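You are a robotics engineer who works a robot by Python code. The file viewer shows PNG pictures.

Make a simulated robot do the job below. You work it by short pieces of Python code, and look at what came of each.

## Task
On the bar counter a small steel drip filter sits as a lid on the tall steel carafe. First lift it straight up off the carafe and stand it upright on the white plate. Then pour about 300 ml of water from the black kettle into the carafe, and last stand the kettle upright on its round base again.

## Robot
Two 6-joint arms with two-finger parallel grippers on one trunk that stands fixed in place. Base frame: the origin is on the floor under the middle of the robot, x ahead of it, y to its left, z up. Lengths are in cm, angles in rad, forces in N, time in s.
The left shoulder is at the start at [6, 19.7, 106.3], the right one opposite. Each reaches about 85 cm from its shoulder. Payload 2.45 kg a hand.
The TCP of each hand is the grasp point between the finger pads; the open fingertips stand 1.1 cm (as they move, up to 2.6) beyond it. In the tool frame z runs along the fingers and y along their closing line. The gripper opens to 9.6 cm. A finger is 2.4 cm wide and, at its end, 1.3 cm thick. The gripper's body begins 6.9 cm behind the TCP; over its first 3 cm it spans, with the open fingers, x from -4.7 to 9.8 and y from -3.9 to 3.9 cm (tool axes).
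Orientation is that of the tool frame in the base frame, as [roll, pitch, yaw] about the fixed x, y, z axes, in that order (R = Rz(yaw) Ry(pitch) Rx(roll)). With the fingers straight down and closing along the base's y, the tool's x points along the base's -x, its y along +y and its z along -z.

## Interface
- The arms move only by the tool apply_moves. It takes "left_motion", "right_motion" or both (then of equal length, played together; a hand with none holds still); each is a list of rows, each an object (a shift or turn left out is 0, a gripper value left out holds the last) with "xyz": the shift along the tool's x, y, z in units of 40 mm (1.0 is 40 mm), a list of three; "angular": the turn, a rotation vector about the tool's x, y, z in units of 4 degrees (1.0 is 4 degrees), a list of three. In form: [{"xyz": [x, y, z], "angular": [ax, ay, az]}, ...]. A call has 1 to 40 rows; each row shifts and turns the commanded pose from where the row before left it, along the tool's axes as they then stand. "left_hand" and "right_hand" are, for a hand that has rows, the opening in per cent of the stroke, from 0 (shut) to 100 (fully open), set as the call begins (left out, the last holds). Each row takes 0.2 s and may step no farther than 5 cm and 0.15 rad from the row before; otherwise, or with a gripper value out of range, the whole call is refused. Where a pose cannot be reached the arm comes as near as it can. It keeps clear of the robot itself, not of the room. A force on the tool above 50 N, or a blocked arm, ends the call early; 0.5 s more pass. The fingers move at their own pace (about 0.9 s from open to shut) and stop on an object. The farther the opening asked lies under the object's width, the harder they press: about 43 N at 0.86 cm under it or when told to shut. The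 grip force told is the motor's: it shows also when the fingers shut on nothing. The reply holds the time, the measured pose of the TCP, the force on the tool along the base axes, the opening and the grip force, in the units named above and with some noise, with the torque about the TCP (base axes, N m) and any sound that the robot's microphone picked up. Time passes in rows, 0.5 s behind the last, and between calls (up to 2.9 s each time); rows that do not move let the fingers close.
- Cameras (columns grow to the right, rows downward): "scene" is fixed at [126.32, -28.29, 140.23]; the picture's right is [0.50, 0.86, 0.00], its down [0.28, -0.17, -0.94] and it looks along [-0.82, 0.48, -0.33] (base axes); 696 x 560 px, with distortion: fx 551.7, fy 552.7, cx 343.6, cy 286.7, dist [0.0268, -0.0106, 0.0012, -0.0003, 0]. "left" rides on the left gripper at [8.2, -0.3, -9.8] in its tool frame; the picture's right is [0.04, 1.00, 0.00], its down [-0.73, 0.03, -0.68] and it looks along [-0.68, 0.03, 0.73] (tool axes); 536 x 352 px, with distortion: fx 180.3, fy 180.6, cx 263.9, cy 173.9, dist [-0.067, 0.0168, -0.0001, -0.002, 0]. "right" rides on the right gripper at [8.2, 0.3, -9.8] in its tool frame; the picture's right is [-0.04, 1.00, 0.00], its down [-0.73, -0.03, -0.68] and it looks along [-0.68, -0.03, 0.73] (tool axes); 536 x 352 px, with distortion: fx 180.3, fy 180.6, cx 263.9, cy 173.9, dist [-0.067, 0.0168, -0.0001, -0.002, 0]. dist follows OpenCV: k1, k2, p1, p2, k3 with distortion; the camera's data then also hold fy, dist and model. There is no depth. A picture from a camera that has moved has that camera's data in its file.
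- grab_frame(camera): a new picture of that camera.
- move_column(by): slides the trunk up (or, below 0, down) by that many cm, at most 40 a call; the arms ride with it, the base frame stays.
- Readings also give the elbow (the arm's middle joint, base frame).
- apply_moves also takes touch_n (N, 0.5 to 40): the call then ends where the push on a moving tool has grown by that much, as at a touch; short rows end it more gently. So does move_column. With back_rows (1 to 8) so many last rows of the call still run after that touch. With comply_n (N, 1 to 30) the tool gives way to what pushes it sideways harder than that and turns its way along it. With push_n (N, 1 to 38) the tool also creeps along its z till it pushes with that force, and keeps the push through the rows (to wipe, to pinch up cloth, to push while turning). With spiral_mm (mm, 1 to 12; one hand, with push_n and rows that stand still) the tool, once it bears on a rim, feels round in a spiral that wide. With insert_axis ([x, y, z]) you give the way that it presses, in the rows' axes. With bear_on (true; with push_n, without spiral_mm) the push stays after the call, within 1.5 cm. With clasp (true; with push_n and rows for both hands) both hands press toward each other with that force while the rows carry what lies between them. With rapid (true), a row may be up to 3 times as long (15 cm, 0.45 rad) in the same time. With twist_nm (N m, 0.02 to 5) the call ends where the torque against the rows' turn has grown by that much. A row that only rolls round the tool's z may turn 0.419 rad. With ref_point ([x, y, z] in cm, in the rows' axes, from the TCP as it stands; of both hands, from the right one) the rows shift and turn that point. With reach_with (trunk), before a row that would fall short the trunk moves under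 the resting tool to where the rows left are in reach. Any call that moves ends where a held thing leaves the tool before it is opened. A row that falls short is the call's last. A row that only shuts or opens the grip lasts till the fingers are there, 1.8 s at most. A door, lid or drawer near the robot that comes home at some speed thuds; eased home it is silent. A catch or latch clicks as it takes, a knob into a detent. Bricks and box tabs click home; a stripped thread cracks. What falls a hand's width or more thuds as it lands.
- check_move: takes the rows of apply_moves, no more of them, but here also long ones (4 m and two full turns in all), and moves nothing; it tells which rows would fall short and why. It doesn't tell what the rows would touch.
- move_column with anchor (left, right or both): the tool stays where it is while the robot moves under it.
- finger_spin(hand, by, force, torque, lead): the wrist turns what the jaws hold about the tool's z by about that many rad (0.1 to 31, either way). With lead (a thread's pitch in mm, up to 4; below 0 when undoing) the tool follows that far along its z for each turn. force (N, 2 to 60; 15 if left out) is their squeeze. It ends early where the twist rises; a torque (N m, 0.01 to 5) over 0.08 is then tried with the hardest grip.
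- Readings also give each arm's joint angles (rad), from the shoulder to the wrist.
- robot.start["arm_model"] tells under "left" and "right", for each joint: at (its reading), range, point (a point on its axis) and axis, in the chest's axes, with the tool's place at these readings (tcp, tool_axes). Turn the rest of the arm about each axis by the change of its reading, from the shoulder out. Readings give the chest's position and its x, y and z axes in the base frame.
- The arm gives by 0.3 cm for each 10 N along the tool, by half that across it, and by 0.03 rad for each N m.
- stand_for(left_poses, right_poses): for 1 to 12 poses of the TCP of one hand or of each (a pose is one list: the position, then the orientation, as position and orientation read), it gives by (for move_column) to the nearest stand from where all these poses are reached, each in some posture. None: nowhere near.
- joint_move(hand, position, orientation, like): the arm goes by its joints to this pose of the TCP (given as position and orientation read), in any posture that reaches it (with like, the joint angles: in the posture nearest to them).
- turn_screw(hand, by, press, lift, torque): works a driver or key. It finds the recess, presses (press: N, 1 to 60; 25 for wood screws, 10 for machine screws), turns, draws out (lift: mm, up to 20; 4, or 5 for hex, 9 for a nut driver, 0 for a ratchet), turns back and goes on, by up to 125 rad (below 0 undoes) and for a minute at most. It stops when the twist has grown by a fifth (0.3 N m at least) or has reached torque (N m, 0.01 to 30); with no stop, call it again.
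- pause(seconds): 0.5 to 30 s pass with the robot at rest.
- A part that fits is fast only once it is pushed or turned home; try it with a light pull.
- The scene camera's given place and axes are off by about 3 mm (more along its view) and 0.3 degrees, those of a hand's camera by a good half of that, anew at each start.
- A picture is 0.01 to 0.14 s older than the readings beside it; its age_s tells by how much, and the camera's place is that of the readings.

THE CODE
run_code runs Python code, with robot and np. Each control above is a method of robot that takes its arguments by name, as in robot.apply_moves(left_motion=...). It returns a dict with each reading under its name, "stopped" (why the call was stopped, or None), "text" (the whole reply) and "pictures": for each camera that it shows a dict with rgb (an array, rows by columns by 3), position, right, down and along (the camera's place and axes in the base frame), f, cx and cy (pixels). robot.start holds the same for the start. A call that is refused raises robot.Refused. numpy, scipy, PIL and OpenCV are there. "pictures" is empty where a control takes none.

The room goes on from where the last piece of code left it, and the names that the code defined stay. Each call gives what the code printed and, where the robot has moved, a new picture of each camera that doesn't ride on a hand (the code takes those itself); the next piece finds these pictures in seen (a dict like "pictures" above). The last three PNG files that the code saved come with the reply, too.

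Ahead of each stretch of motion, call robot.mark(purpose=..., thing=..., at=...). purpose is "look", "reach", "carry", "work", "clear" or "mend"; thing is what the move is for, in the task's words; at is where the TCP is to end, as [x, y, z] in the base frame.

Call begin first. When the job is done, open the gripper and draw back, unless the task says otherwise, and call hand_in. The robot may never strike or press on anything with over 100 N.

Request:
begin()

```text
The code runs in /workdir/runs/start0.
time: 0.0
left_position: [33.25, 33.67, 130.0]
left_orientation: [-3.14, 0.001, -3.142]
left_ft_force: [0.0, 0.1, -1.2]
left_moment: [0.0, 0.02, -0.01]
left_grip_width: 9.59
left_grip_force: 0.2
left_joint angles: [-0.096, -0.031, 0.0, 1.197, -0.379, 1.981, -0.056]
left_elbow: [8.51, 30.96, 138.17]
right_position: [30.32, 1.02, 129.99]
right_orientation: [-3.14, -0.001, -3.14]
right_ft_force: [-0.4, -0.6, 0.1]
right_moment: [-0.01, -0.02, -0.02]
right_grip_width: 9.6
right_grip_force: 0.1
right_joint angles: [-0.969, 0.347, 0.0, 1.143, -0.209, 1.936, 0.92]
right_elbow: [14.47, -19.16, 139.07]
trunk travel left (down, up): [-53.8, 5.2]
chest position: [0.01, -0.0, 106.08]
chest axes: [[1.0, 0.0004, -0.0003], [-0.0004, 1.0, 0.0], [0.0003, 0.0, 1.0]]
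at 0 s; pictures: scene
```

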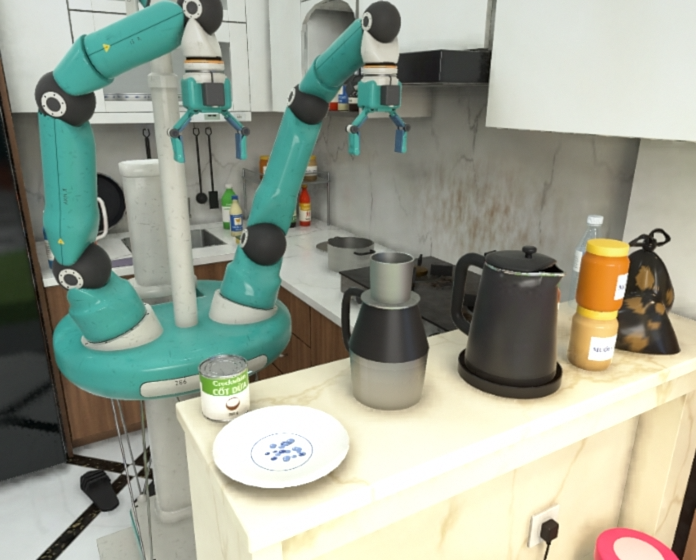

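```python
from PIL import Image
import cv2, json
print(robot.start.keys())
print(robot.start['arm_model'])
P={}
for c in ['scene','left','right']:
    r=robot.grab_frame(camera=c)
    p=r['pictures'][c]; P[c]=p
    print({k:v for k,v in p.items() if k!='rgb'})
    im=Image.fromarray(p['rgb']); im.resize((im.width*2,im.height*2),Image.LANCZOS).save(f'{c}0.png')
```

```text
dict_keys(['stopped', 'text', 'time', 'left_position', 'left_orientation', 'left_ft_force', 'left_moment', 'left_grip_width', 'left_grip_force', 'left_joint angles', 'left_elbow', 'right_position', 'right_orientation', 'right_ft_force', 'right_moment', 'right_grip_width', 'right_grip_force', 'right_joint angles', 'right_elbow', 'trunk travel left (down, up)', 'chest position', 'chest axes', 'pictures', 'arm_model'])
{'left': {'at': [-0.09529, -0.03107, 0.0, 1.19799, -0.37961, 1.9806, -0.05637], 'range': [[-2.25147, 2.25147], [-1.46608, 2.05949], [0.0, 0.0], [0.03491, 2.56563], [-2.86234, 2.86234], [-2.00713, 2.00713], [-3.00197, 3.00197]], 'point': [[5.97, 14.29, -14.7], [5.96, 19.72, 0.15], [5.65, 23.19, 9.57], [8.45, 31.0, 31.77], [15.41, 32.73, 38.44], [33.16, 33.75, 46.19], [33.17, 33.73, 39.19]], 'axis': [[-0.0003, 0.3429, 0.9394], [0.0953, 0.9351, -0.3413], [0.0, 0.0, 0.0], [0.0953, 0.9351, -0.3413], [-0.9152, -0.0525, -0.3996], [-0.0566, 0.9984, -0.0017], [-0.0014, 0.0016, 1.0]], 'slides': [False, False, False, False, False, False, False], 'tcp': [33.19, 33.71, 24.03], 'tool_axes': [[-1.0, -0.0003, -0.0014], [-0.0003, 1.0, -0.0016], [0.0014, -0.0016, -1.0]]}, 'right': {'at': [-0.96813, 0.34784, 0.0, 1.14284, -0.20944, 1.9354, 0.92049], 'range': [[-2.25147, 2.25147], [-1.46608, 2.05949], [0.0, 0.0], [0.03491, 2.56563], [-2.86234, 2.86234], [-2.00713, 2.00713], [-3.00197, 3.00197]], 'point': [[5.97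, -14.3, -14.7], [5.96, -19.72, 0.15], [7.9, -20.31, 9.99], [14.31, -18.69, 32.75], [19.31, -13.33, 39.25], [30.26, 1.1, 46.17], [30.26, 1.1, 39.17]], 'axis': [[0.0003, 0.3429, -0.9394], [-0.8239, 0.5324, 0.1941], [0.0, 0.0, 0.0], [-0.8239, 0.5324, 0.1941], [0.5648, 0.744, 0.357], [-0.7964, 0.6047, -0.0002], [0.0004, 0.0002, -1.0]], 'slides': [False, False, False, False, False, False, False], 'tcp': [30.27, 1.1, 24.01], 'tool_axes': [[-1.0, -0.0009, -0.0004], [-0.0009, 1.0, 0.0002], [0.0004, 0.0002, -1.0]]}}
{'position': array([126.32, -28.29, 140.23]), 'right': array([0.5043, 0.8635, 0.    ]), 'down': array([ 0.2834, -0.1655, -0.9446]), 'along': array([-0.8157,  0.4764, -0.3282]), 'f': 551.7, 'cx': 343.6, 'cy': 286.7, 'fy': 552.7, 'dist': array([ 0.0268, -0.0106,  0.0012, -0.0003,  0.    ]), 'model': 'radial', 'age_s': 0.083}
{'position': array([ 25.17,  33.42, 139.71]), 'right': array([-4.140e-02,  9.992e-01, -6.000e-04]), 'down': array([0.7325, 0.0307, 0.6802]), 'along': array([ 0.6796,  0.0277, -0.7331]), 'f': 180.3, 'cx': 263.9, 'cy': 173.9, 'fy': 180.6, 'dist': array([-0.067 ,  0.0168, -0.0001, -0.002 ,  0.    ]), 'model': 'radial', 'age_s': 0.021}
{'position': array([ 22.2 ,   1.46, 139.82]), 'right': array([3.930e-02, 9.992e-01, 4.000e-04]), 'down': array([ 0.7342, -0.0292,  0.6782]), 'along': array([ 0.6777, -0.0263, -0.7349]), 'f': 180.3, 'cx': 263.9, 'cy': 173.9, 'fy': 180.6, 'dist': array([-0.067 ,  0.0168, -0.0001, -0.002 ,  0.    ]), 'model': 'radial', 'age_s': 0.029}
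at 0 s; pictures: scene0.png, left0.png, right0.png
```

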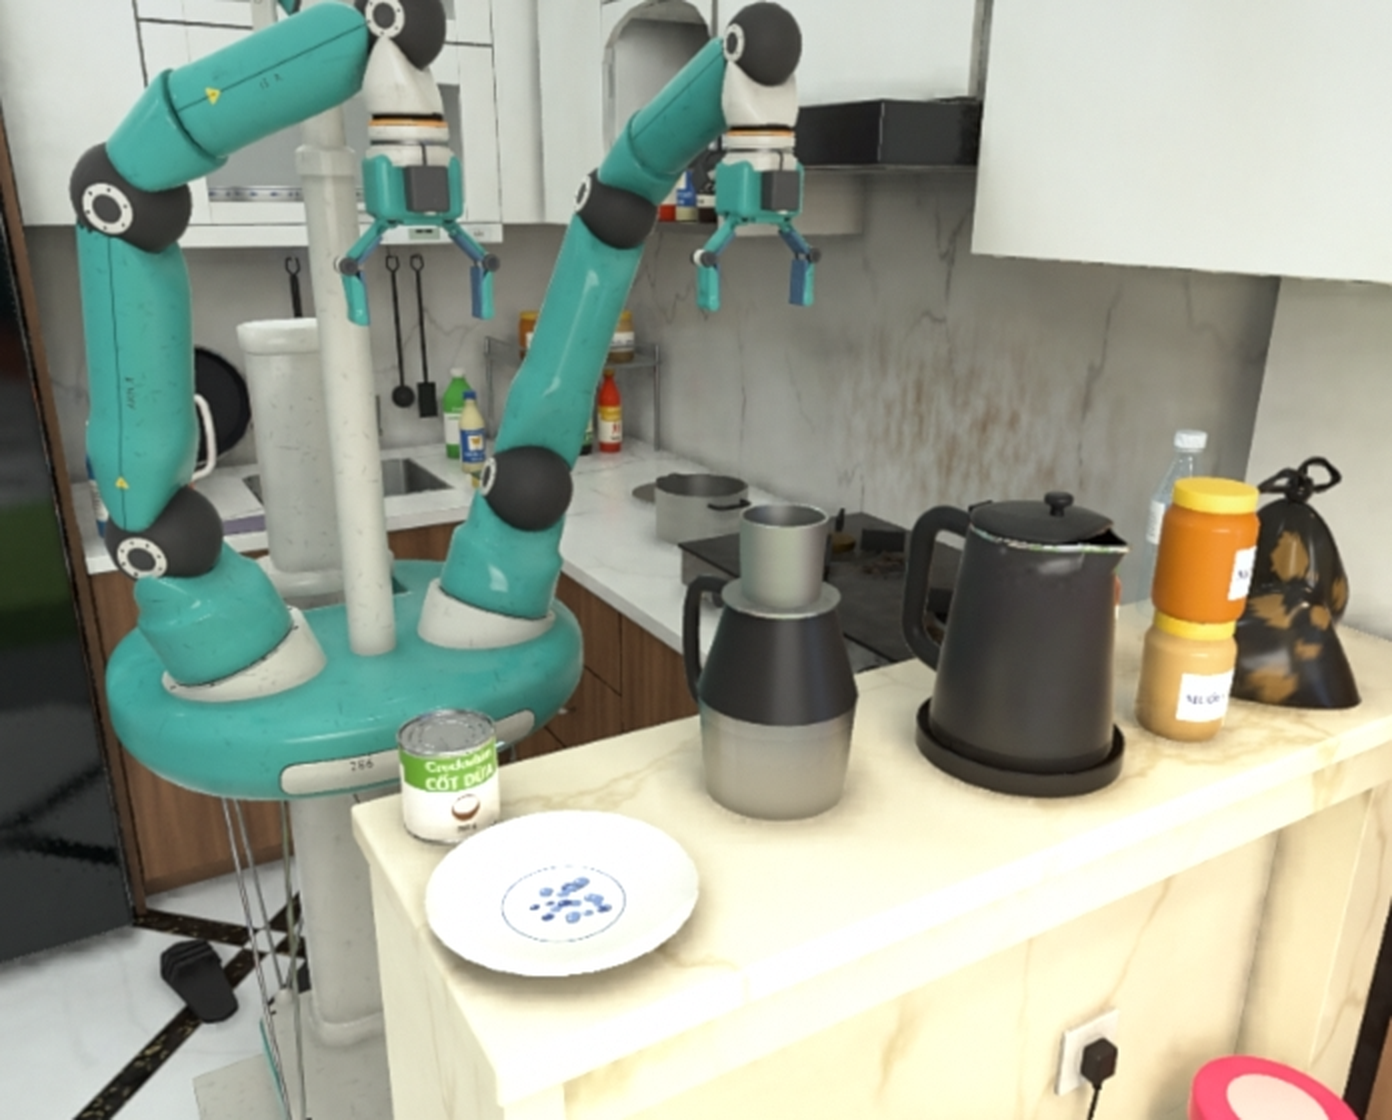

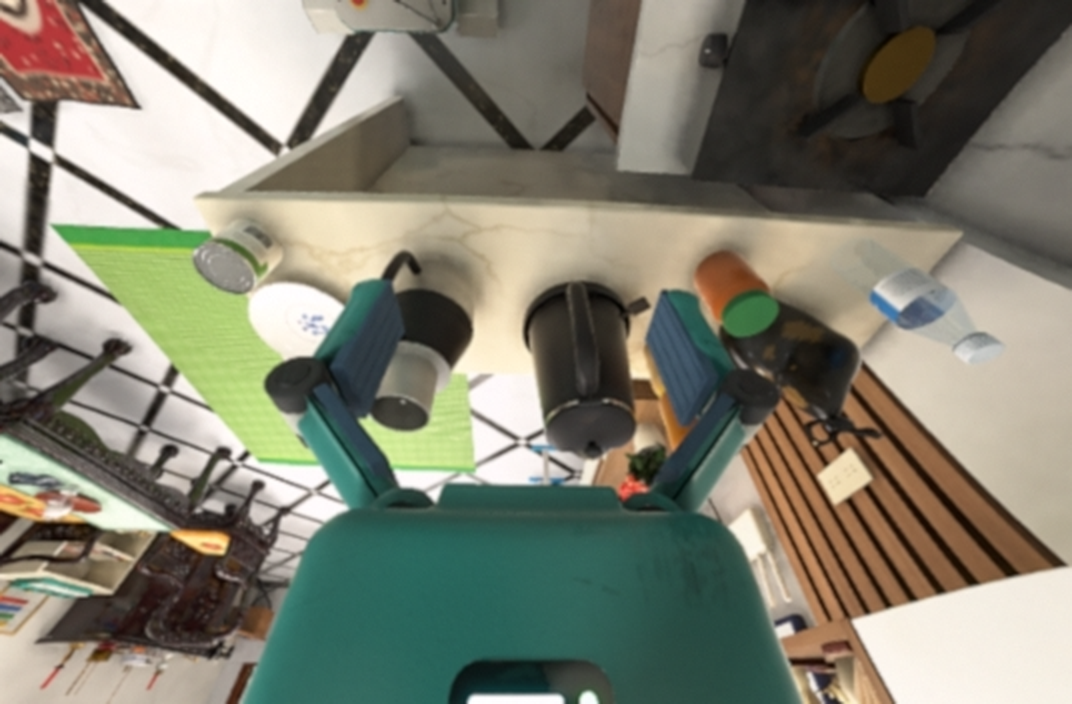

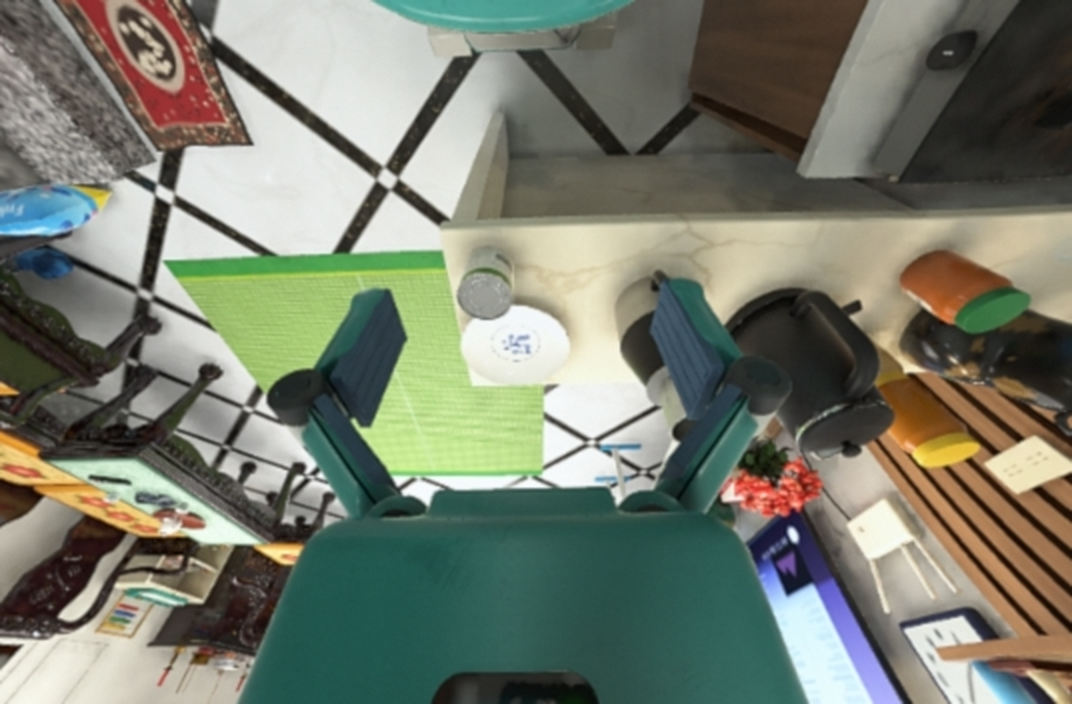

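```python
def K(p): return np.array([[p['f'],0,p['cx']],[0,p['fy'],p['cy']],[0,0,1.]])
def Rc(p): return np.array([p['right'],p['down'],p['along']])
def ray(p,u,v):
    n=cv2.undistortPointsIter(np.array([[[u,v]]],float),K(p),np.array(p['dist'],float),None,None,(3,100,1e-9))[0,0]
    d=Rc(p).T@np.array([n[0],n[1],1]); return np.array(p['position'],float),d/np.linalg.norm(d)
def proj(p,X):
    X=np.atleast_2d(np.array(X,float)); Y=(X-p['position'])@Rc(p).T
    return cv2.projectPoints(Y,np.zeros(3),np.zeros(3),K(p),np.array(p['dist'],float))[0][:,0]
def tri(*obs):
    A=np.zeros((3,3));b=np.zeros(3);rs=[]
    for p,u,v in obs:
        o,d=ray(p,u,v);M=np.eye(3)-np.outer(d,d);A+=M;b+=M@o;rs.append((o,M))
    X=np.linalg.solve(A,b);return X,[np.linalg.norm(M@(X-o)) for o,M in rs]
def onz(p,u,v,z):
    o,d=ray(p,u,v);return o+d*(z-o[2])/d[2]
from PIL import ImageDraw
def crop(p,box,s,name,pts=None,curves=None,grid=10,gamma=1):
    x0,y0,x1,y1=box
    a=p['rgb']
    if gamma!=1: a=(255*(a/255.)**gamma).astype(np.uint8)
    im=Image.fromarray(a).crop(box).resize(((x1-x0)*s,(y1-y0)*s),Image.BICUBIC)
    d=ImageDraw.Draw(im)
    f=lambda q:((q[0]-x0+.5)*s,(q[1]-y0+.5)*s)
    if grid:
        for x in range((x0//grid+1)*grid,x1,grid):
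            X=f((x,0))[0]; d.line([(X,0),(X,8)],fill='red'); d.text((X-8,9),str(x),fill='red')
            for y in range((y0//grid+1)*grid,y1,grid):
                q=f((x,y)); d.rectangle([q[0]-.6,q[1]-.6,q[0]+.6,q[1]+.6],fill='red')
        for y in range((y0//grid+1)*grid,y1,grid):
            Y=f((0,y))[1]; d.line([(0,Y),(8,Y)],fill='red'); d.text((10,Y-5),str(y),fill='red')
    if pts is not None:
        for q in proj(p,pts):
            q=f(q); d.ellipse([q[0]-3,q[1]-3,q[0]+3,q[1]+3],outline='lime')
    if curves is not None:
        for c in curves:
            d.line([f(q) for q in proj(p,c)],fill='cyan',width=1)
    im.save(name)
def circ(c,r,n=60):
    t=np.linspace(0,2*np.pi,n+1);return np.c_[c[0]+r*np.cos(t),c[1]+r*np.sin(t),np.full(n+1,c[2])]
crop(P['scene'],(320,230,590,420),5,'a.png',gamma=.7)
crop(P['left'],(90,90,340,240),6,'b.png',gamma=.7)
crop(P['right'],(210,100,460,250),6,'c.png',gamma=.7)
```

```text
at 0 s; pictures: a.png, b.png, c.png
```

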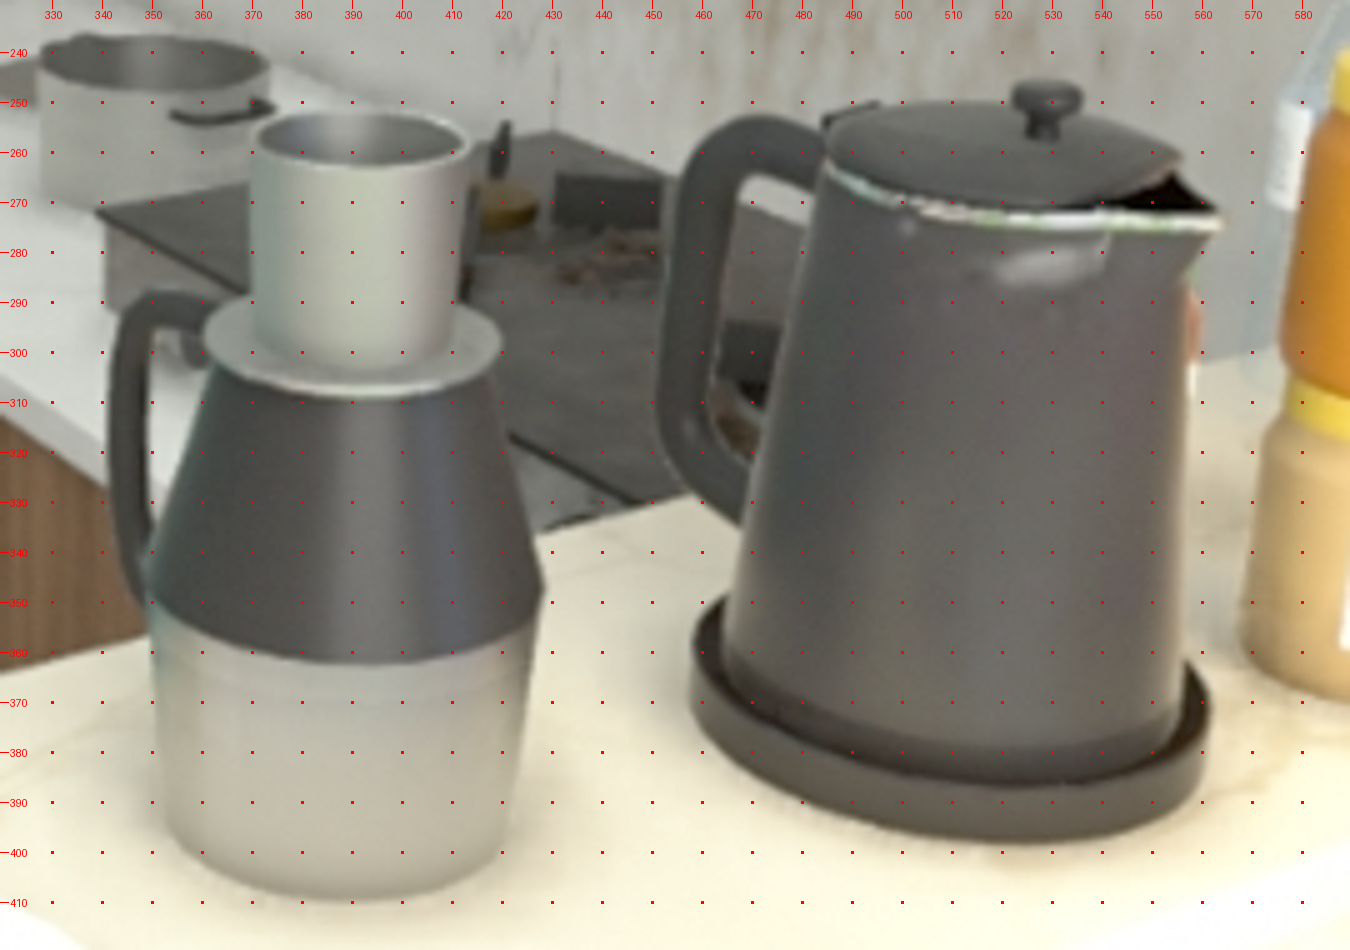

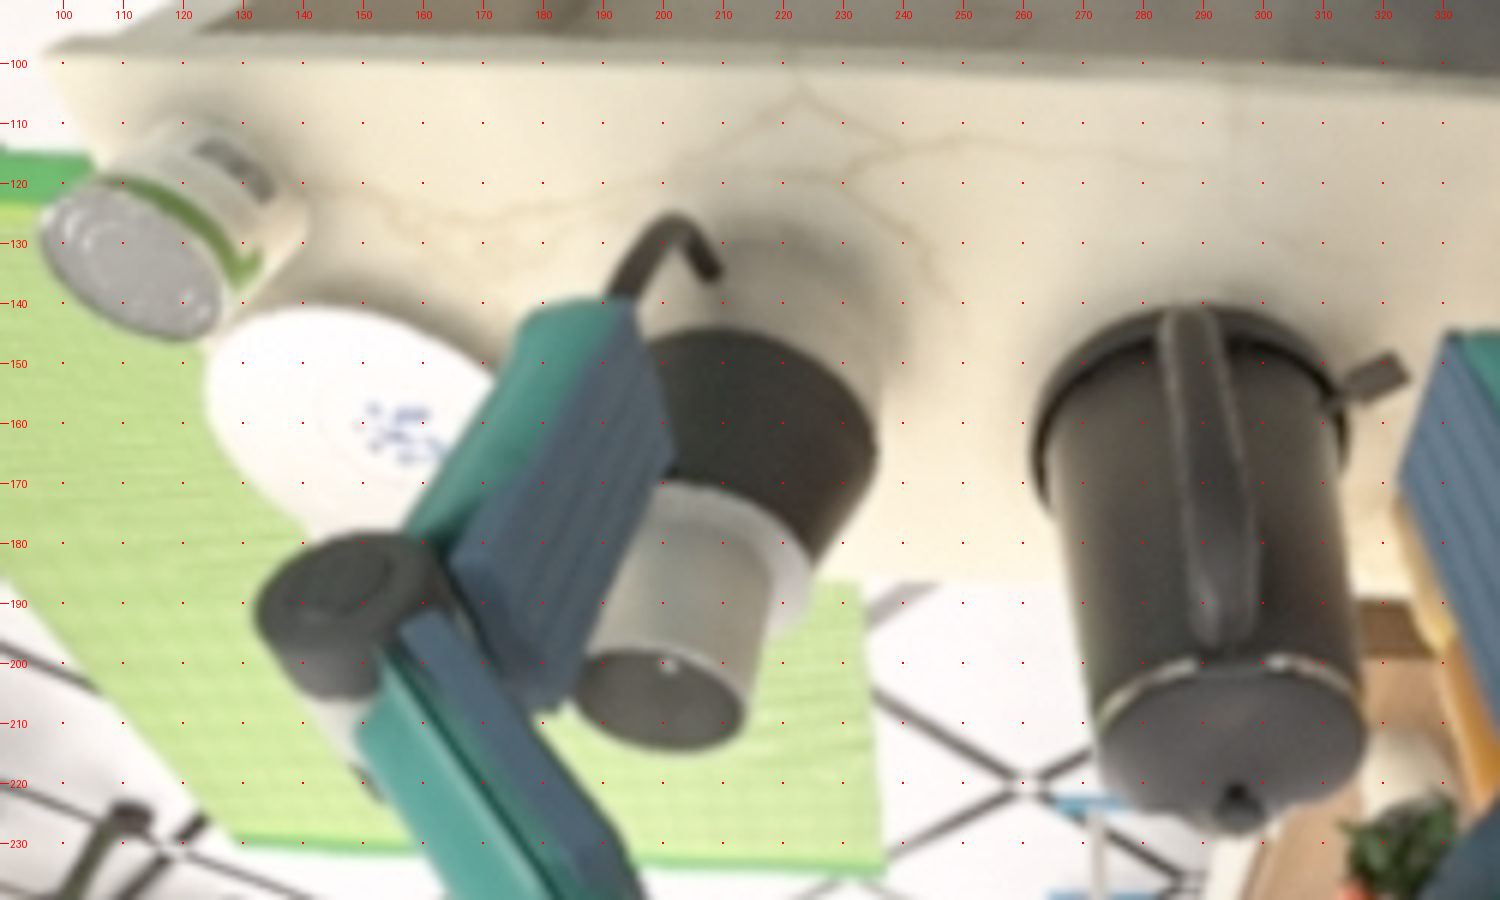

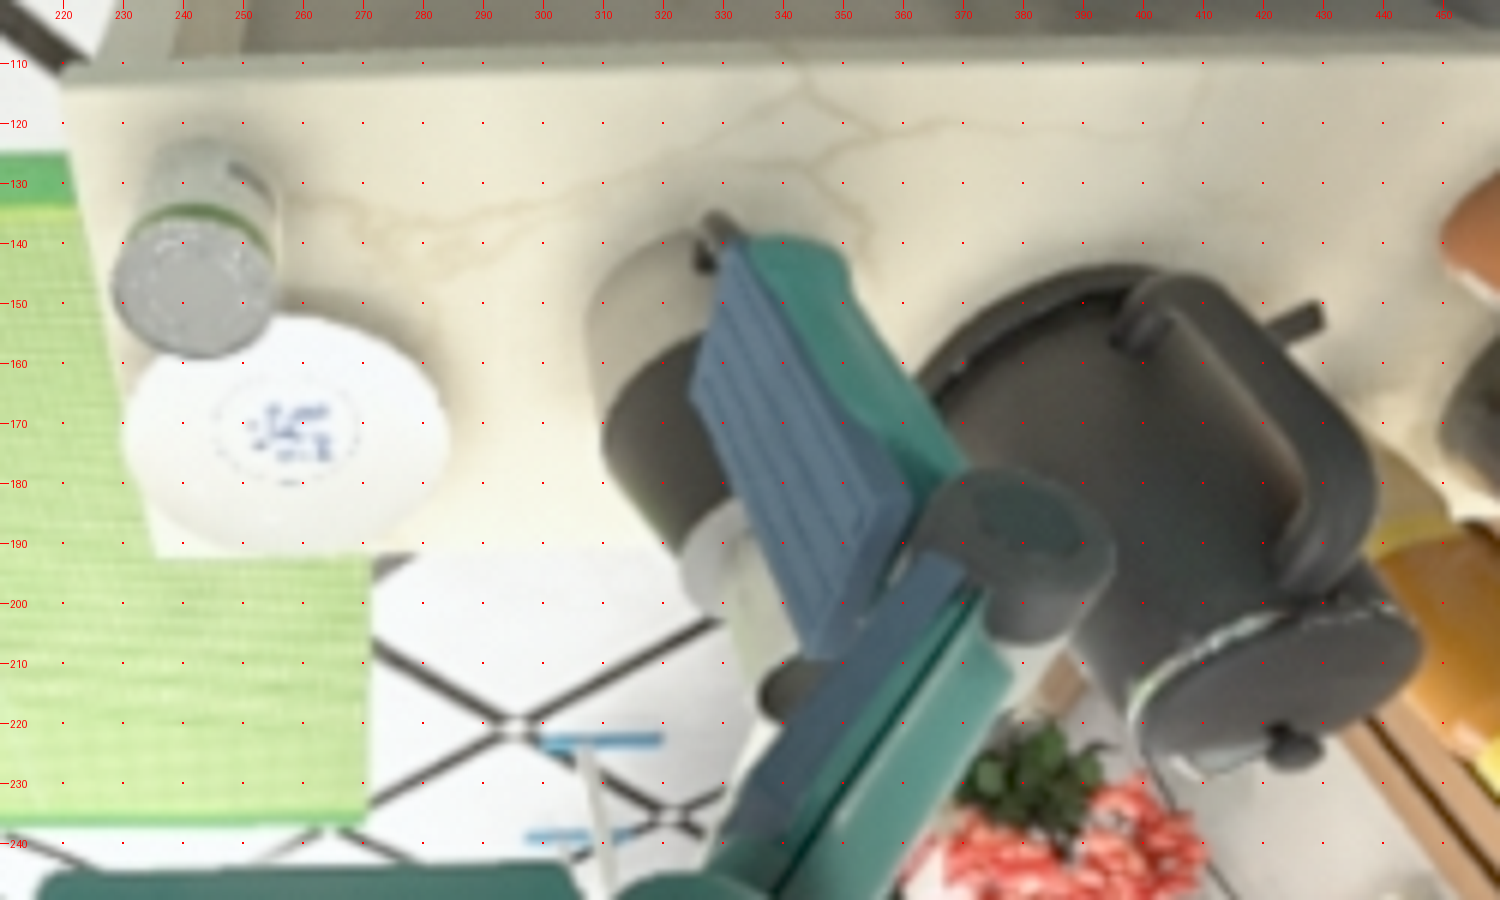

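```python
np.set_printoptions(precision=2,suppress=True)
S,L,Rr=P['scene'],P['left'],P['right']
print('corner near',tri((S,176.5,403),(L,96.5,99),(Rr,219.5,114)))
print('corner far',tri((S,250,548),(Rr,235.7,192.5)))
print('plate c',tri((S,282,451),(L,156,161.5),(Rr,257.5,171.5)))
print('filter top',tri((S,391.7,257.3),(L,199,206.3)))
print('knob',tri((S,529,249),(L,295.7,225.5),(Rr,425.5,225)))
print('can top',tri((S,223.5,366.5),(L,111.5,134.5),(Rr,241.7,148)))
crop(S,(160,330,380,560),5,'a.png',gamma=2)
crop(L,(250,100,510,240),5,'b.png',gamma=.7)
crop(S,(520,200,696,400),5,'c.png',gamma=.7)
```

```text
corner near (array([ 43.43, -11.57,  91.96]), [np.float64(0.2847040518991654), np.float64(0.49051208315864153), np.float64(0.26889695495038946)])
corner far (array([ 77.2 , -12.15,  90.9 ]), [np.float64(0.06588616893462597), np.float64(0.06588616893462201)])
plate c (array([64.66, -2.25, 92.48]), [np.float64(0.15321837906842165), np.float64(0.3024072296561625), np.float64(0.19670343931763956)])
filter top (array([ 57.52,  20.62, 115.92]), [np.float64(0.08186707242385748), np.float64(0.08186707242385796)])
knob (array([ 64.88,  43.17, 115.69]), [np.float64(0.2870794081364057), np.float64(0.16298809547284185), np.float64(0.13487581468127938)])
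can top (array([49.66, -5.33, 99.85]), [np.float64(0.1297604700380933), np.float64(0.28735180741619637), np.float64(0.2750356421747148)])
at 0 s; pictures: a.png, b.png, c.png
```

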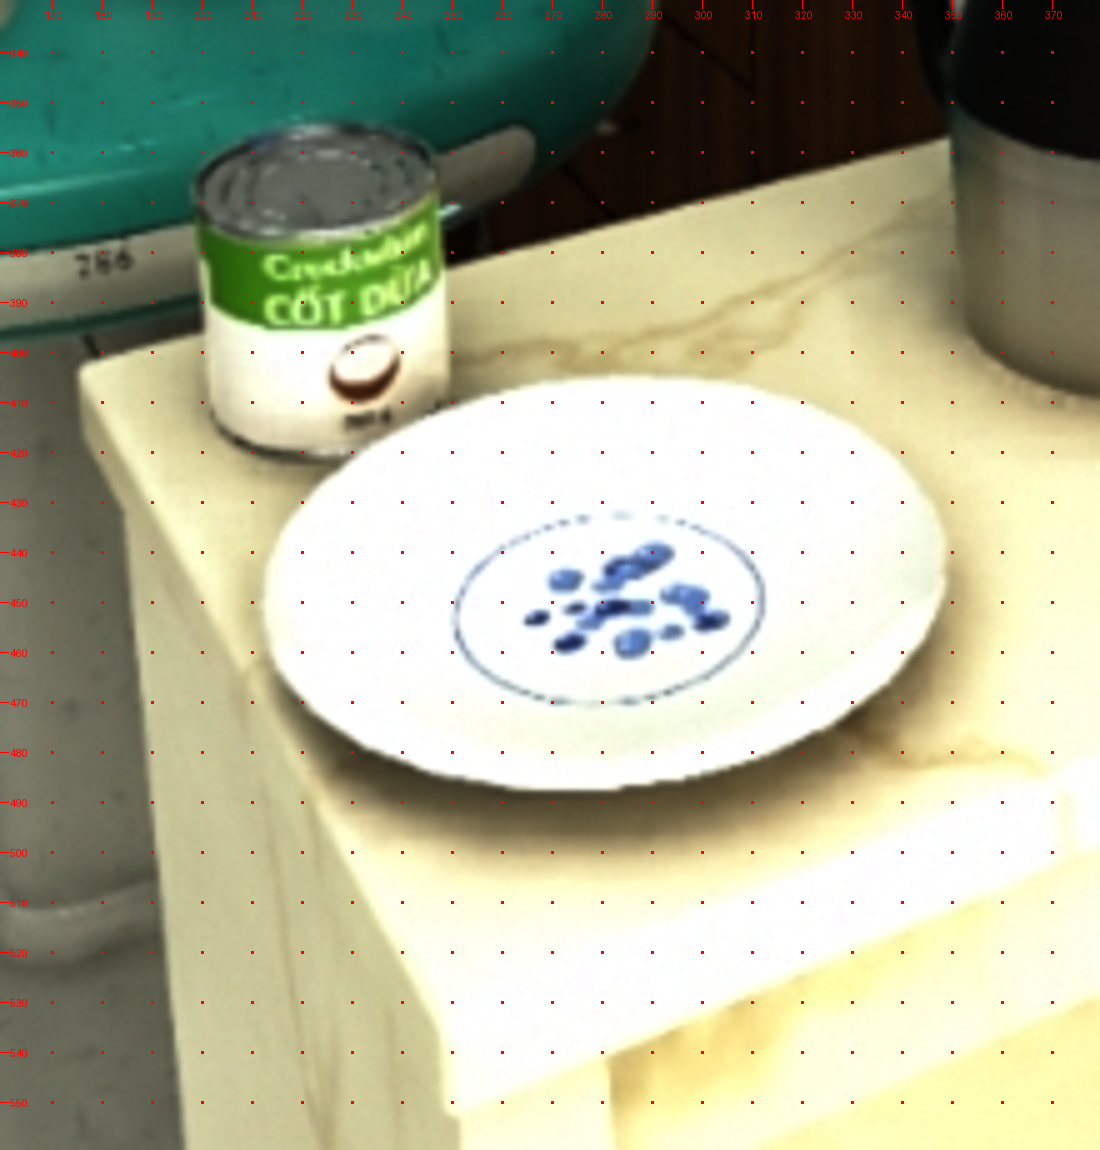

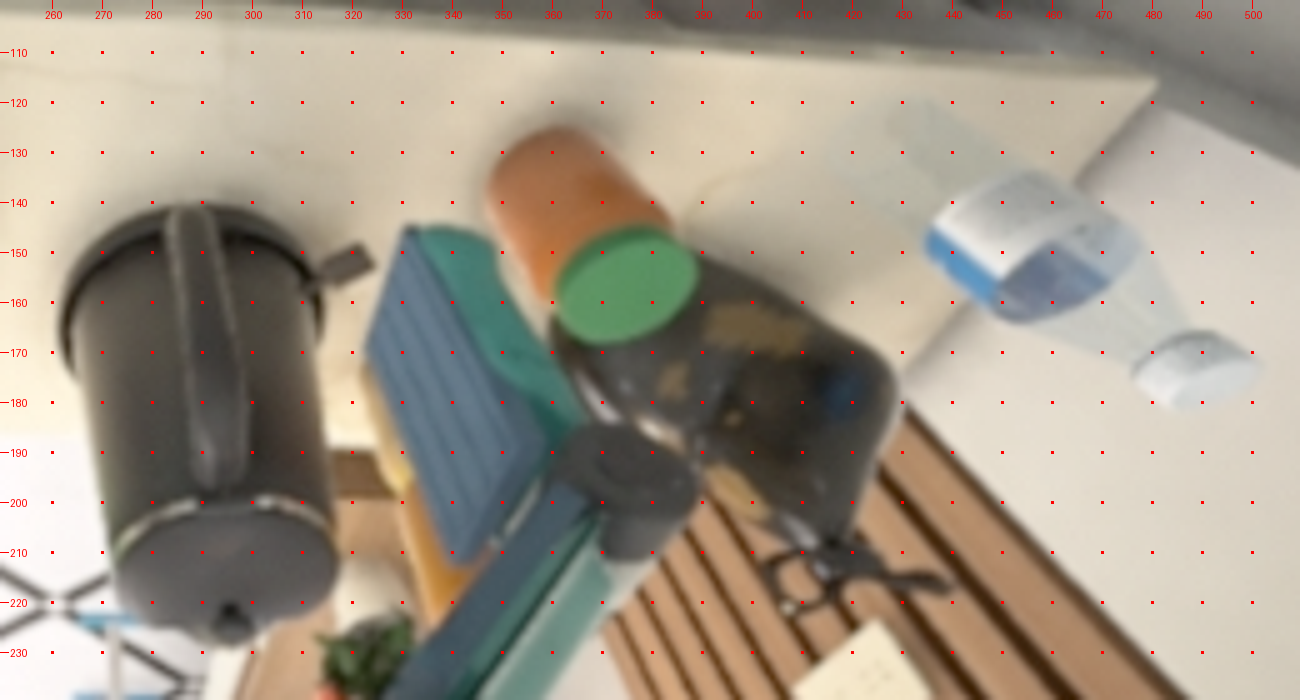

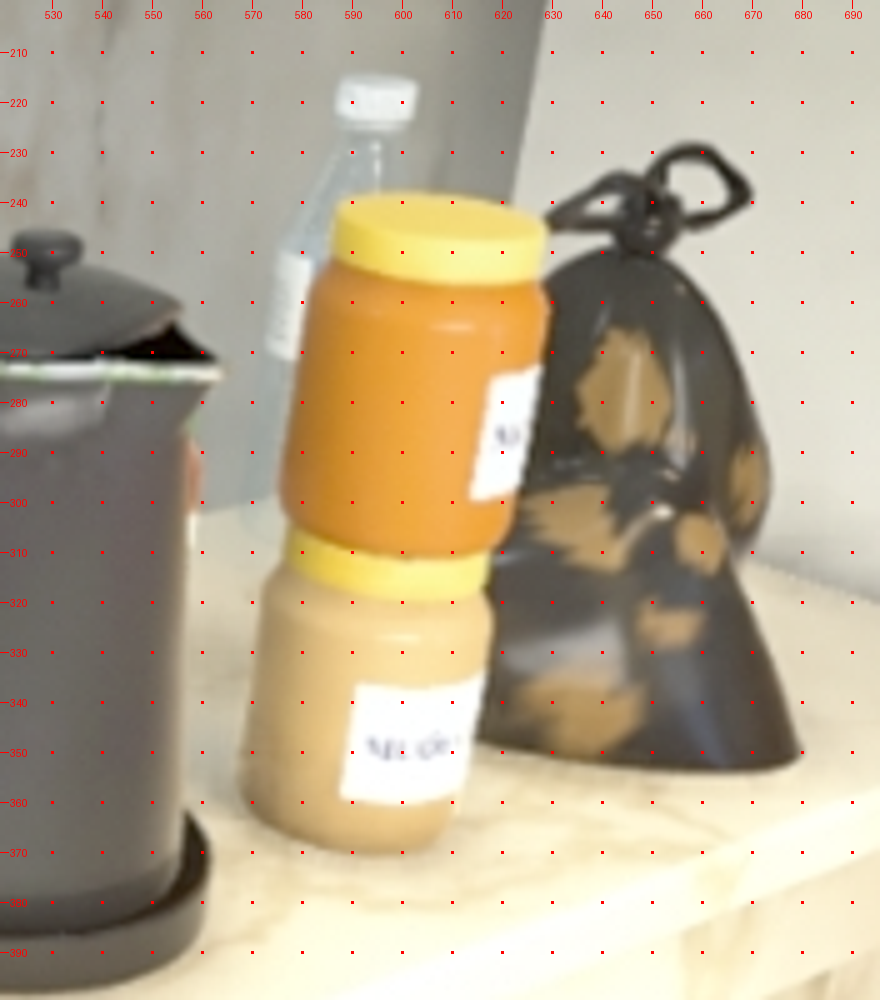

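```python
from scipy.optimize import least_squares
def fitcirc(obs,x0,fix={}):
    idx=[i for i in range(4) if i not in fix]
    def full(v):
        x=np.array(x0,float); x[idx]=v
        for k in fix:x[k]=fix[k]
        return x
    def res(v):
        x=full(v);out=[]
        for p,pts in obs:
            q=proj(p,circ(x[:3],x[3],720))
            for t in pts:
                out.append(cv2.pointPolygonTest((q*100).astype(np.float32),(t[0]*100.,t[1]*100.),True)/100)
        return np.array(out)
    r=least_squares(res,np.array(x0,float)[idx],diff_step=1e-3)
    return full(r.x),np.sqrt(np.mean(r.fun**2))
ft=fitcirc([(S,[(369.5,257.5),(413.7,258),(391,251.5),(392,263.8)]),(L,[(184.5,204.5),(214,208),(197,197.3),(202,215.2)])],[57.5,20.6,116,3.2]);print('filter top',ft)
fl=fitcirc([(S,[(360.3,298),(420,298),(391,307.5),(370,304.5),(410,305)]),(L,[(200,169.7),(210,171),(220,177.5),(224.7,187),(220,195)]),(Rr,[(322.7,194),(326,186),(327,201.5)])],[57.5,20.6,109,4.5]);print('flange',fl)
sh=fitcirc([(S,[(349,347),(428.5,347),(392,362.3),(370,359),(415,358.5)]),(L,[(210,144.2),(220,146),(230,153.5),(235.7,165),(200,145.5)]),(Rr,[(309.7,172),(314,162.5),(322,156.5)])],[57.5,20.6,101,6.5]);print('shoulder',sh)
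cb=fitcirc([(S,[(353,395),(420.5,395),(388,409.8),(370,407.5),(410,405.5)]),(L,[(215,128.5),(230,134)]),(Rr,[(307.3,152),(315,141)])],[57.5,20.6,92,6],fix={0:57.5,1:20.6});print('car bottom',cb)
kb=fitcirc([(S,[(458,359),(561.5,370),(525,386.8),(490,381.5),(470,373),(550,382.5),(463,349.5)]),(L,[(261.5,165),(314.3,163)])],[64.9,43.2,94,8.5]);print('kbase top',kb)
kb2=fitcirc([(S,[(457.5,369),(523,398.3),(490,393),(550,393.5),(470,385)]),(L,[(288,140.5),(270,147.5),(305,146)]),(Rr,[(395,143.3),(380,146.5),(368,154.5)])],[64.9,43.2,92,8.5]);print('kbase bot',kb2)
kt=fitcirc([(S,[(484,261),(500,270),(520,273),(535,273.3)]),(L,[(272.5,210),(280,202.5),(302,199.5),(312,203.5),(317,211)]),(Rr,[(398,218),(405,210),(415,204),(437,200.7),(446.3,208),(405,227)])],[64.9,43.2,112,5.5]);print('ktop',kt)
pl=fitcirc([(S,[(212.3,450),(349,443),(285,404.5),(273,487.7),(230,477.5),(330,470),(325,413),(230,419)]),(L,[(123.5,155),(143,140.5),(165,146.5),(135,175)]),(Rr,[(230,171),(284.5,172),(262,152),(277,184.5)])],[64.6,-2.2,94,9]);print('plate rim',pl)
pi_=fitcirc([(S,[(250.5,453),(312,449),(284,432.5),(278,470.3)]),(Rr,[(245,171),(269.5,171),(257.5,180),(257,162.5)])],[64.6,-2.2,92.5,4]);print('plate ring',pi_)
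C=[circ(a[0][:3],a[0][3]) for a in (ft,fl,sh,cb,kb,kb2,kt,pl,pi_)]
crop(S,(320,230,590,420),5,'a.png',gamma=.7,curves=C)
crop(L,(90,90,340,240),6,'b.png',gamma=.7,curves=C)
crop(Rr,(210,100,460,250),6,'c.png',gamma=.7,curves=C)
```

```text
filter top (array([ 57.63,  20.61, 115.93,   3.37]), np.float64(0.6104582307025068))
flange (array([ 57.53,  20.36, 109.4 ,   4.92]), np.float64(0.6691823599346599))
shoulder (array([ 57.79,  20.22, 101.17,   6.7 ]), np.float64(0.6078184788608266))
car bottom (array([57.5 , 20.6 , 91.91,  5.85]), np.float64(0.8779951106110757))
kbase top (array([63.65, 42.84, 94.57,  8.87]), np.float64(0.3139062396358297))
kbase bot (array([63.51, 42.8 , 92.24,  8.76]), np.float64(0.7940374062570618))
ktop (array([ 63.54,  42.73, 113.16,   5.91]), np.float64(0.8444796128929095))
plate rim (array([64.42, -2.37, 94.12,  9.53]), np.float64(1.032718081902223))
plate ring (array([64.56, -2.42, 92.7 ,  4.32]), np.float64(0.2711394020691338))
at 0 s; pictures: a.png, b.png, c.png
```

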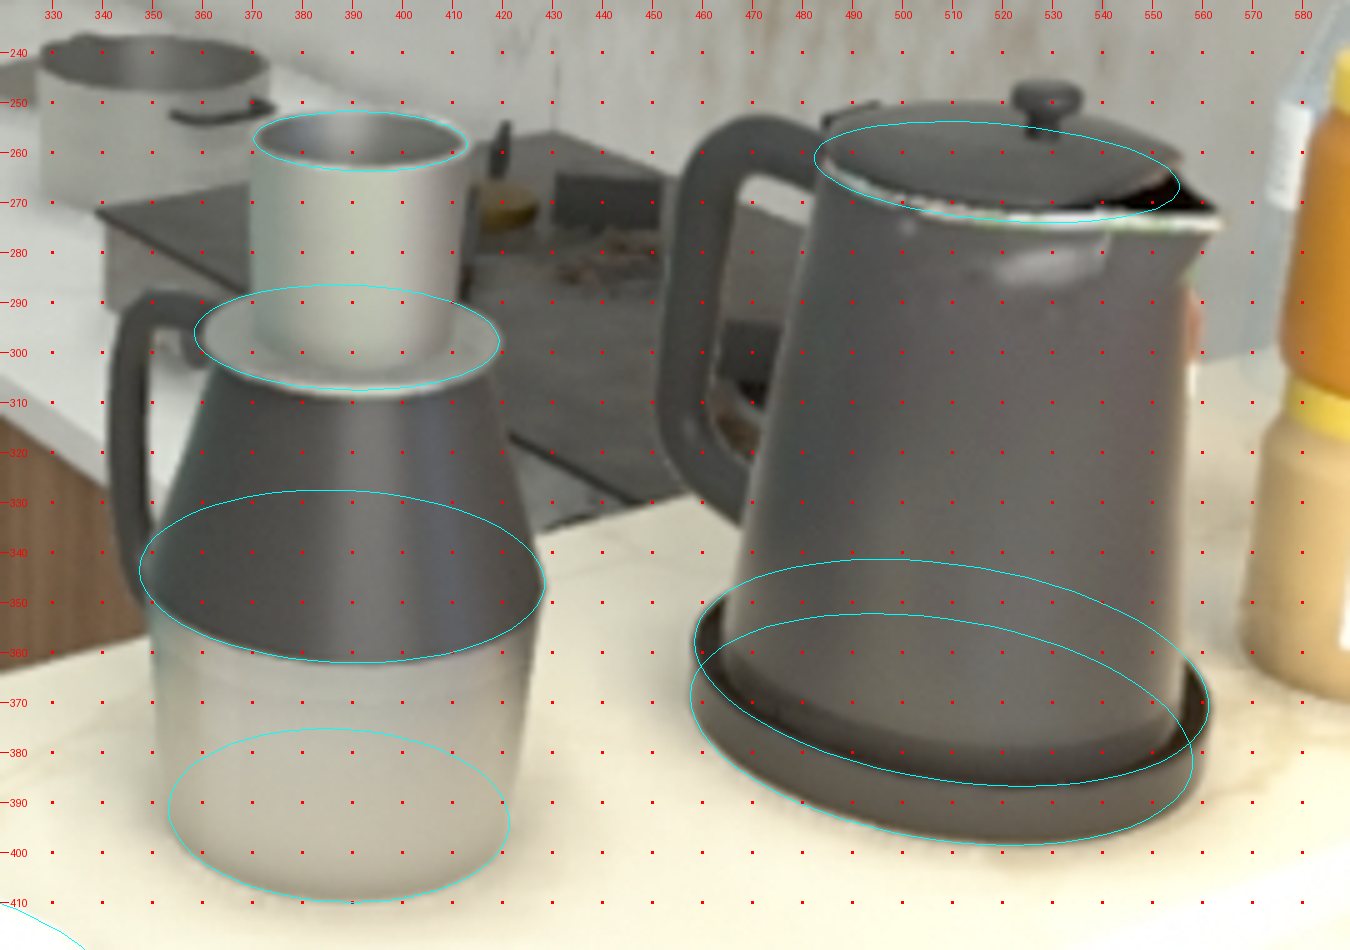

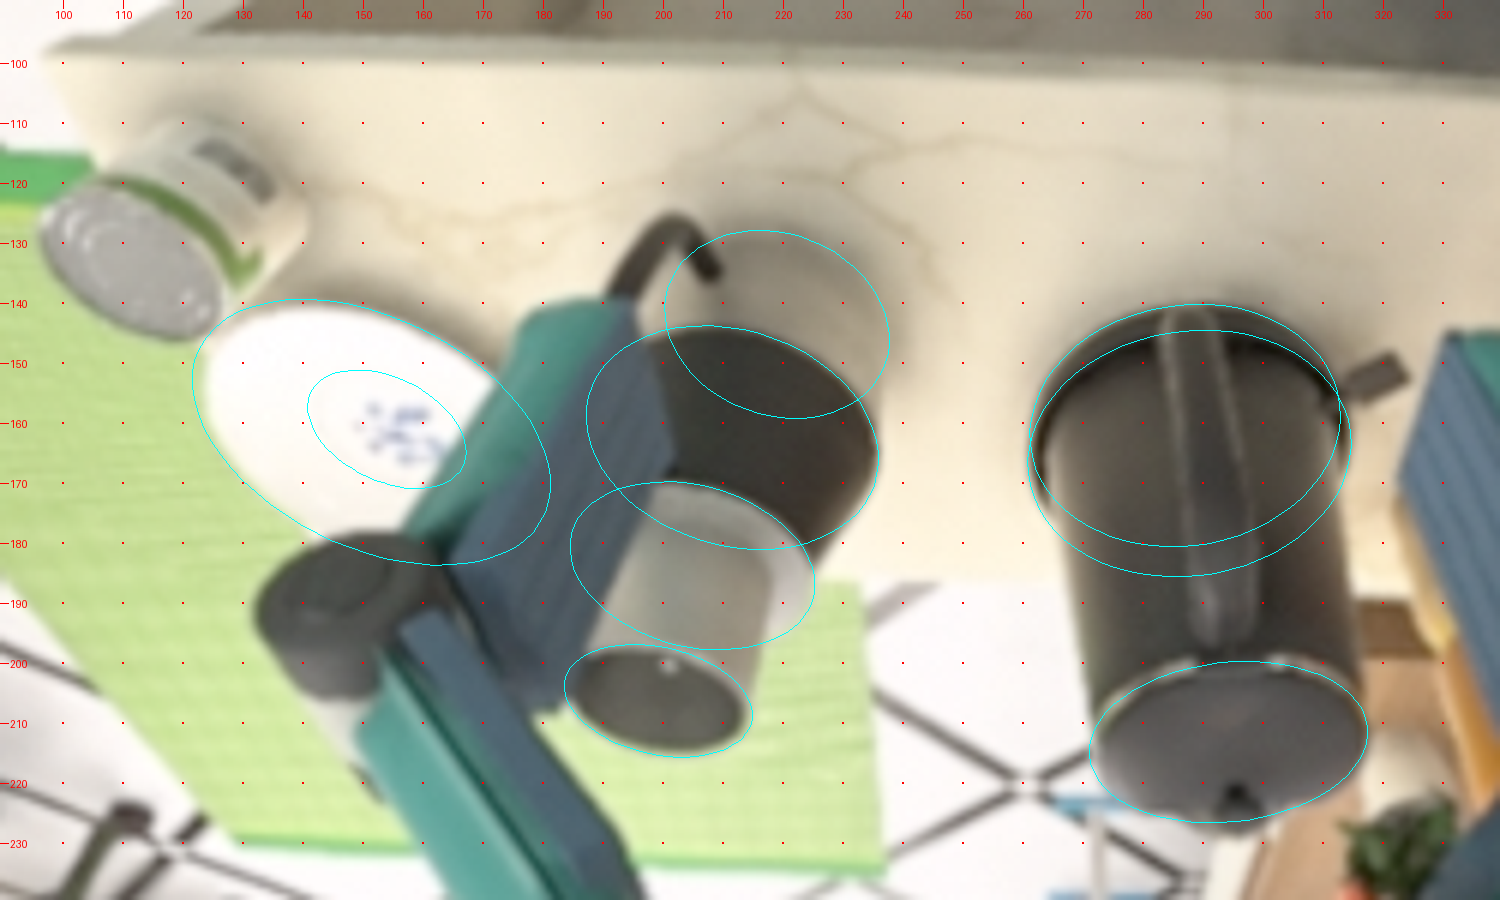

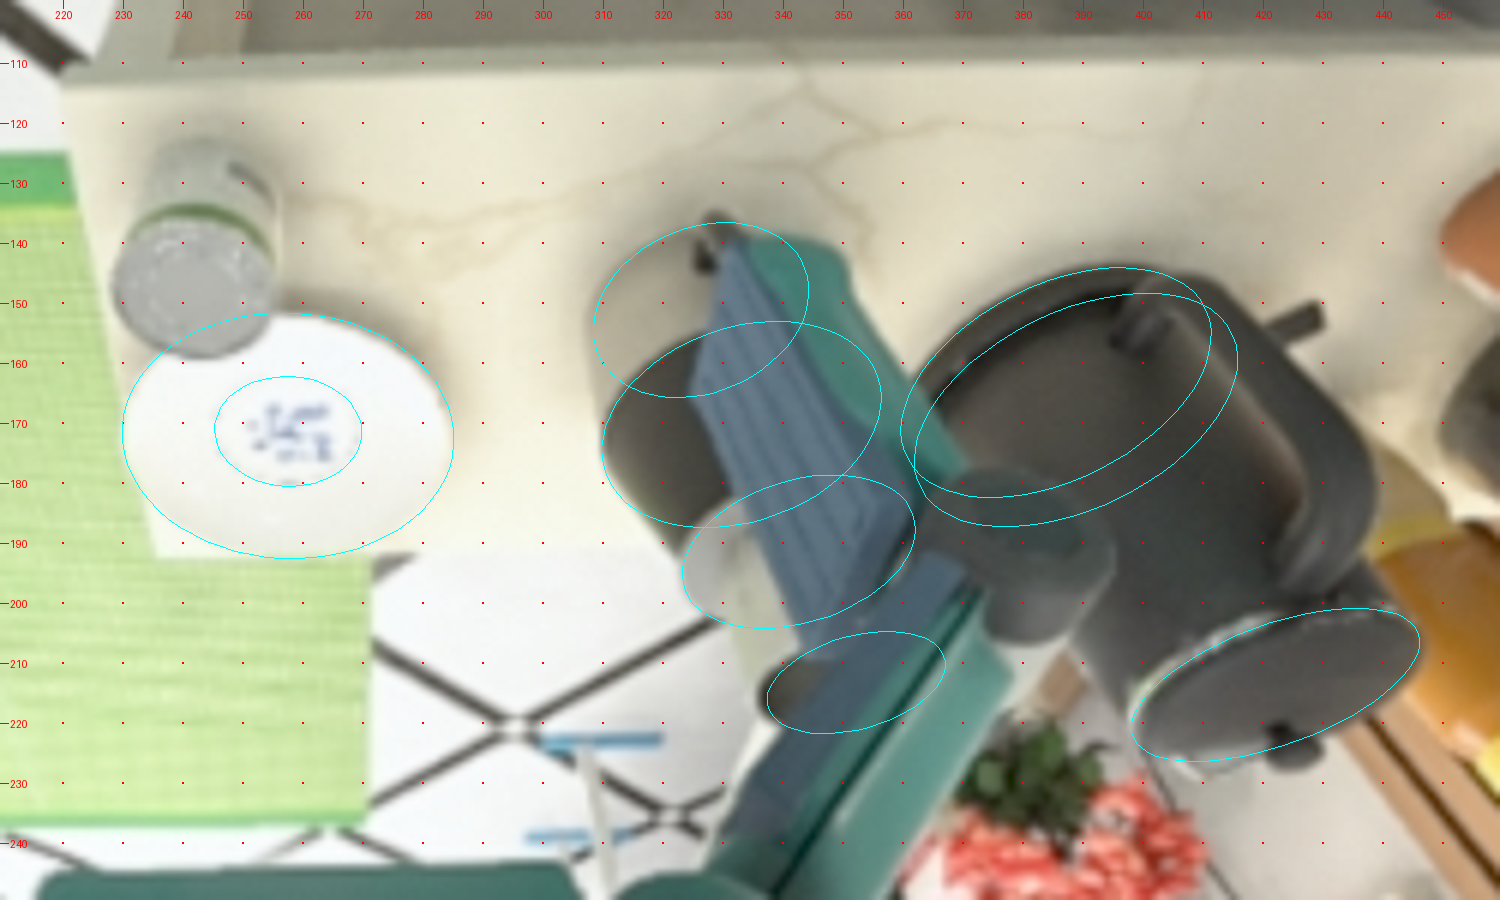

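```python
from scipy.spatial.transform import Rotation as Rot, Slerp
KC=np.array([63.55,42.8,0])
def onplane(p,u,v,X0,n):
    o,d=ray(p,u,v);return o+d*((X0-o)@n)/(d@n)
# handle centre line: find yaw
for yaw in [8,10,12,13,14,16]:
    a=np.radians(yaw);e=np.array([np.cos(a),np.sin(a),0]);n=np.array([-e[1],e[0],0])
    H=[onplane(S,u,v,KC,n) for u,v in [(460.5,272),(458.3,292),(456,311)]]
    sp=onplane(S,564,274,KC,n)
    print(yaw,[(round((h-KC)@e,1),round(h[2],1)) for h in H],proj(L,H).tolist(),proj(Rr,H).round(1).tolist(),'spout',round((sp-KC)@e,2),sp[2].round(2))
print('spout on z',onz(S,564,274,113.2), onz(S,564,274,113.0))
print('green lid',onz(L,374.5,156.5,103))
print('jars',tri((S,608,243),(Rr,473,224.5)))
# finger pad corners in the left camera (pad plane y=+-4.8)
R0=Rot.from_euler('xyz',robot.start['left_orientation']).as_matrix();p0=np.array(robot.start['left_position'])
for uv in [(331,145),(322.5,169),(341,212),(357,187)]:
    X=onplane(L,*uv,p0+R0[:,1]*4.8,R0[:,1]);print(R0.T@(X-p0))
crop(S,(440,235,580,345),9,'a.png',gamma=.5)
crop(L,(255,130,330,235),10,'b.png',gamma=.5)
crop(S,(150,40,270,175),8,'c.png',gamma=.8)
```

```text
8 [(np.float64(-12.3), np.float64(108.5)), (np.float64(-12.4), np.float64(104.5)), (np.float64(-12.7), np.float64(100.5))] [[292.91782963158903, 166.21236448609386], [290.9470718593506, 154.78928644536165], [289.23661765371025, 144.80223354569156]] [[430.3, 170.1], [420.2, 159.2], [411.5, 149.5]] spout 8.35 113.36
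10 [(np.float64(-11.9), np.float64(108.7)), (np.float64(-12.1), np.float64(104.7)), (np.float64(-12.3), np.float64(100.7))] [[291.1601743425391, 167.9526144147523], [289.2973072404662, 156.52839066783758], [287.67135427100106, 146.54021132286636]] [[428.4, 171.8], [418.5, 160.9], [409.9, 151.3]] spout 8.2 113.27
12 [(np.float64(-11.6), np.float64(108.9)), (np.float64(-11.8), np.float64(104.9)), (np.float64(-12.0), np.float64(100.9))] [[289.5023267786249, 169.59343361154336], [287.7397695871343, 158.16994109269623], [286.1925058358649, 148.18212485040056]] [[426.7, 173.4], [416.9, 162.5], [408.4, 152.9]] spout 8.06 113.17
13 [(np.float64(-11.5), np.float64(108.9)), (np.float64(-11.7), np.float64(104.9)), (np.float64(-11.9), np.float64(101.0))] [[288.70705031136487, 170.3803307841285], [286.99210846330004, 158.95781596729122], [285.48224032660886, 148.9706684968623]] [[425.8, 174.2], [416.1, 163.3], [407.7, 153.6]] spout 8.0 113.13
14 [(np.float64(-11.4), np.float64(109.0)), (np.float64(-11.5), np.float64(105.0)), (np.float64(-11.7), np.float64(101.1))] [[287.9324024889592, 171.14668528209762], [286.2635256070961, 159.7255148536728], [284.78986242149597, 149.7393287341056]] [[425.0, 174.9], [415.4, 164.0], [407.0, 154.4]] spout 7.94 113.08
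16 [(np.float64(-11.1), np.float64(109.2)), (np.float64(-11.3), np.float64(105.2)), (np.float64(-11.5), np.float64(101.3))] [[286.44013289894366, 172.62261324348202], [284.8591145726774, 161.20512633452333], [283.4545789182015, 151.2216584543642]] [[423.4, 176.4], [413.9, 165.5], [405.7, 155.9]] spout 7.82 112.99
spout on z [ 71.49  44.4  113.2 ] [ 71.09  44.94 113.  ]
green lid [ 51.8   63.47 103.  ]
jars (array([ 67.71,  59.85, 114.89]), [np.float64(0.5138136436560872), np.float64(0.5138136436560734)])
[1.19 4.8  0.94]
[-1.11  4.8   0.99]
[-0.74  4.8  -3.39]
[ 1.61  4.8  -3.52]
at 0 s; pictures: a.png, b.png, c.png
```

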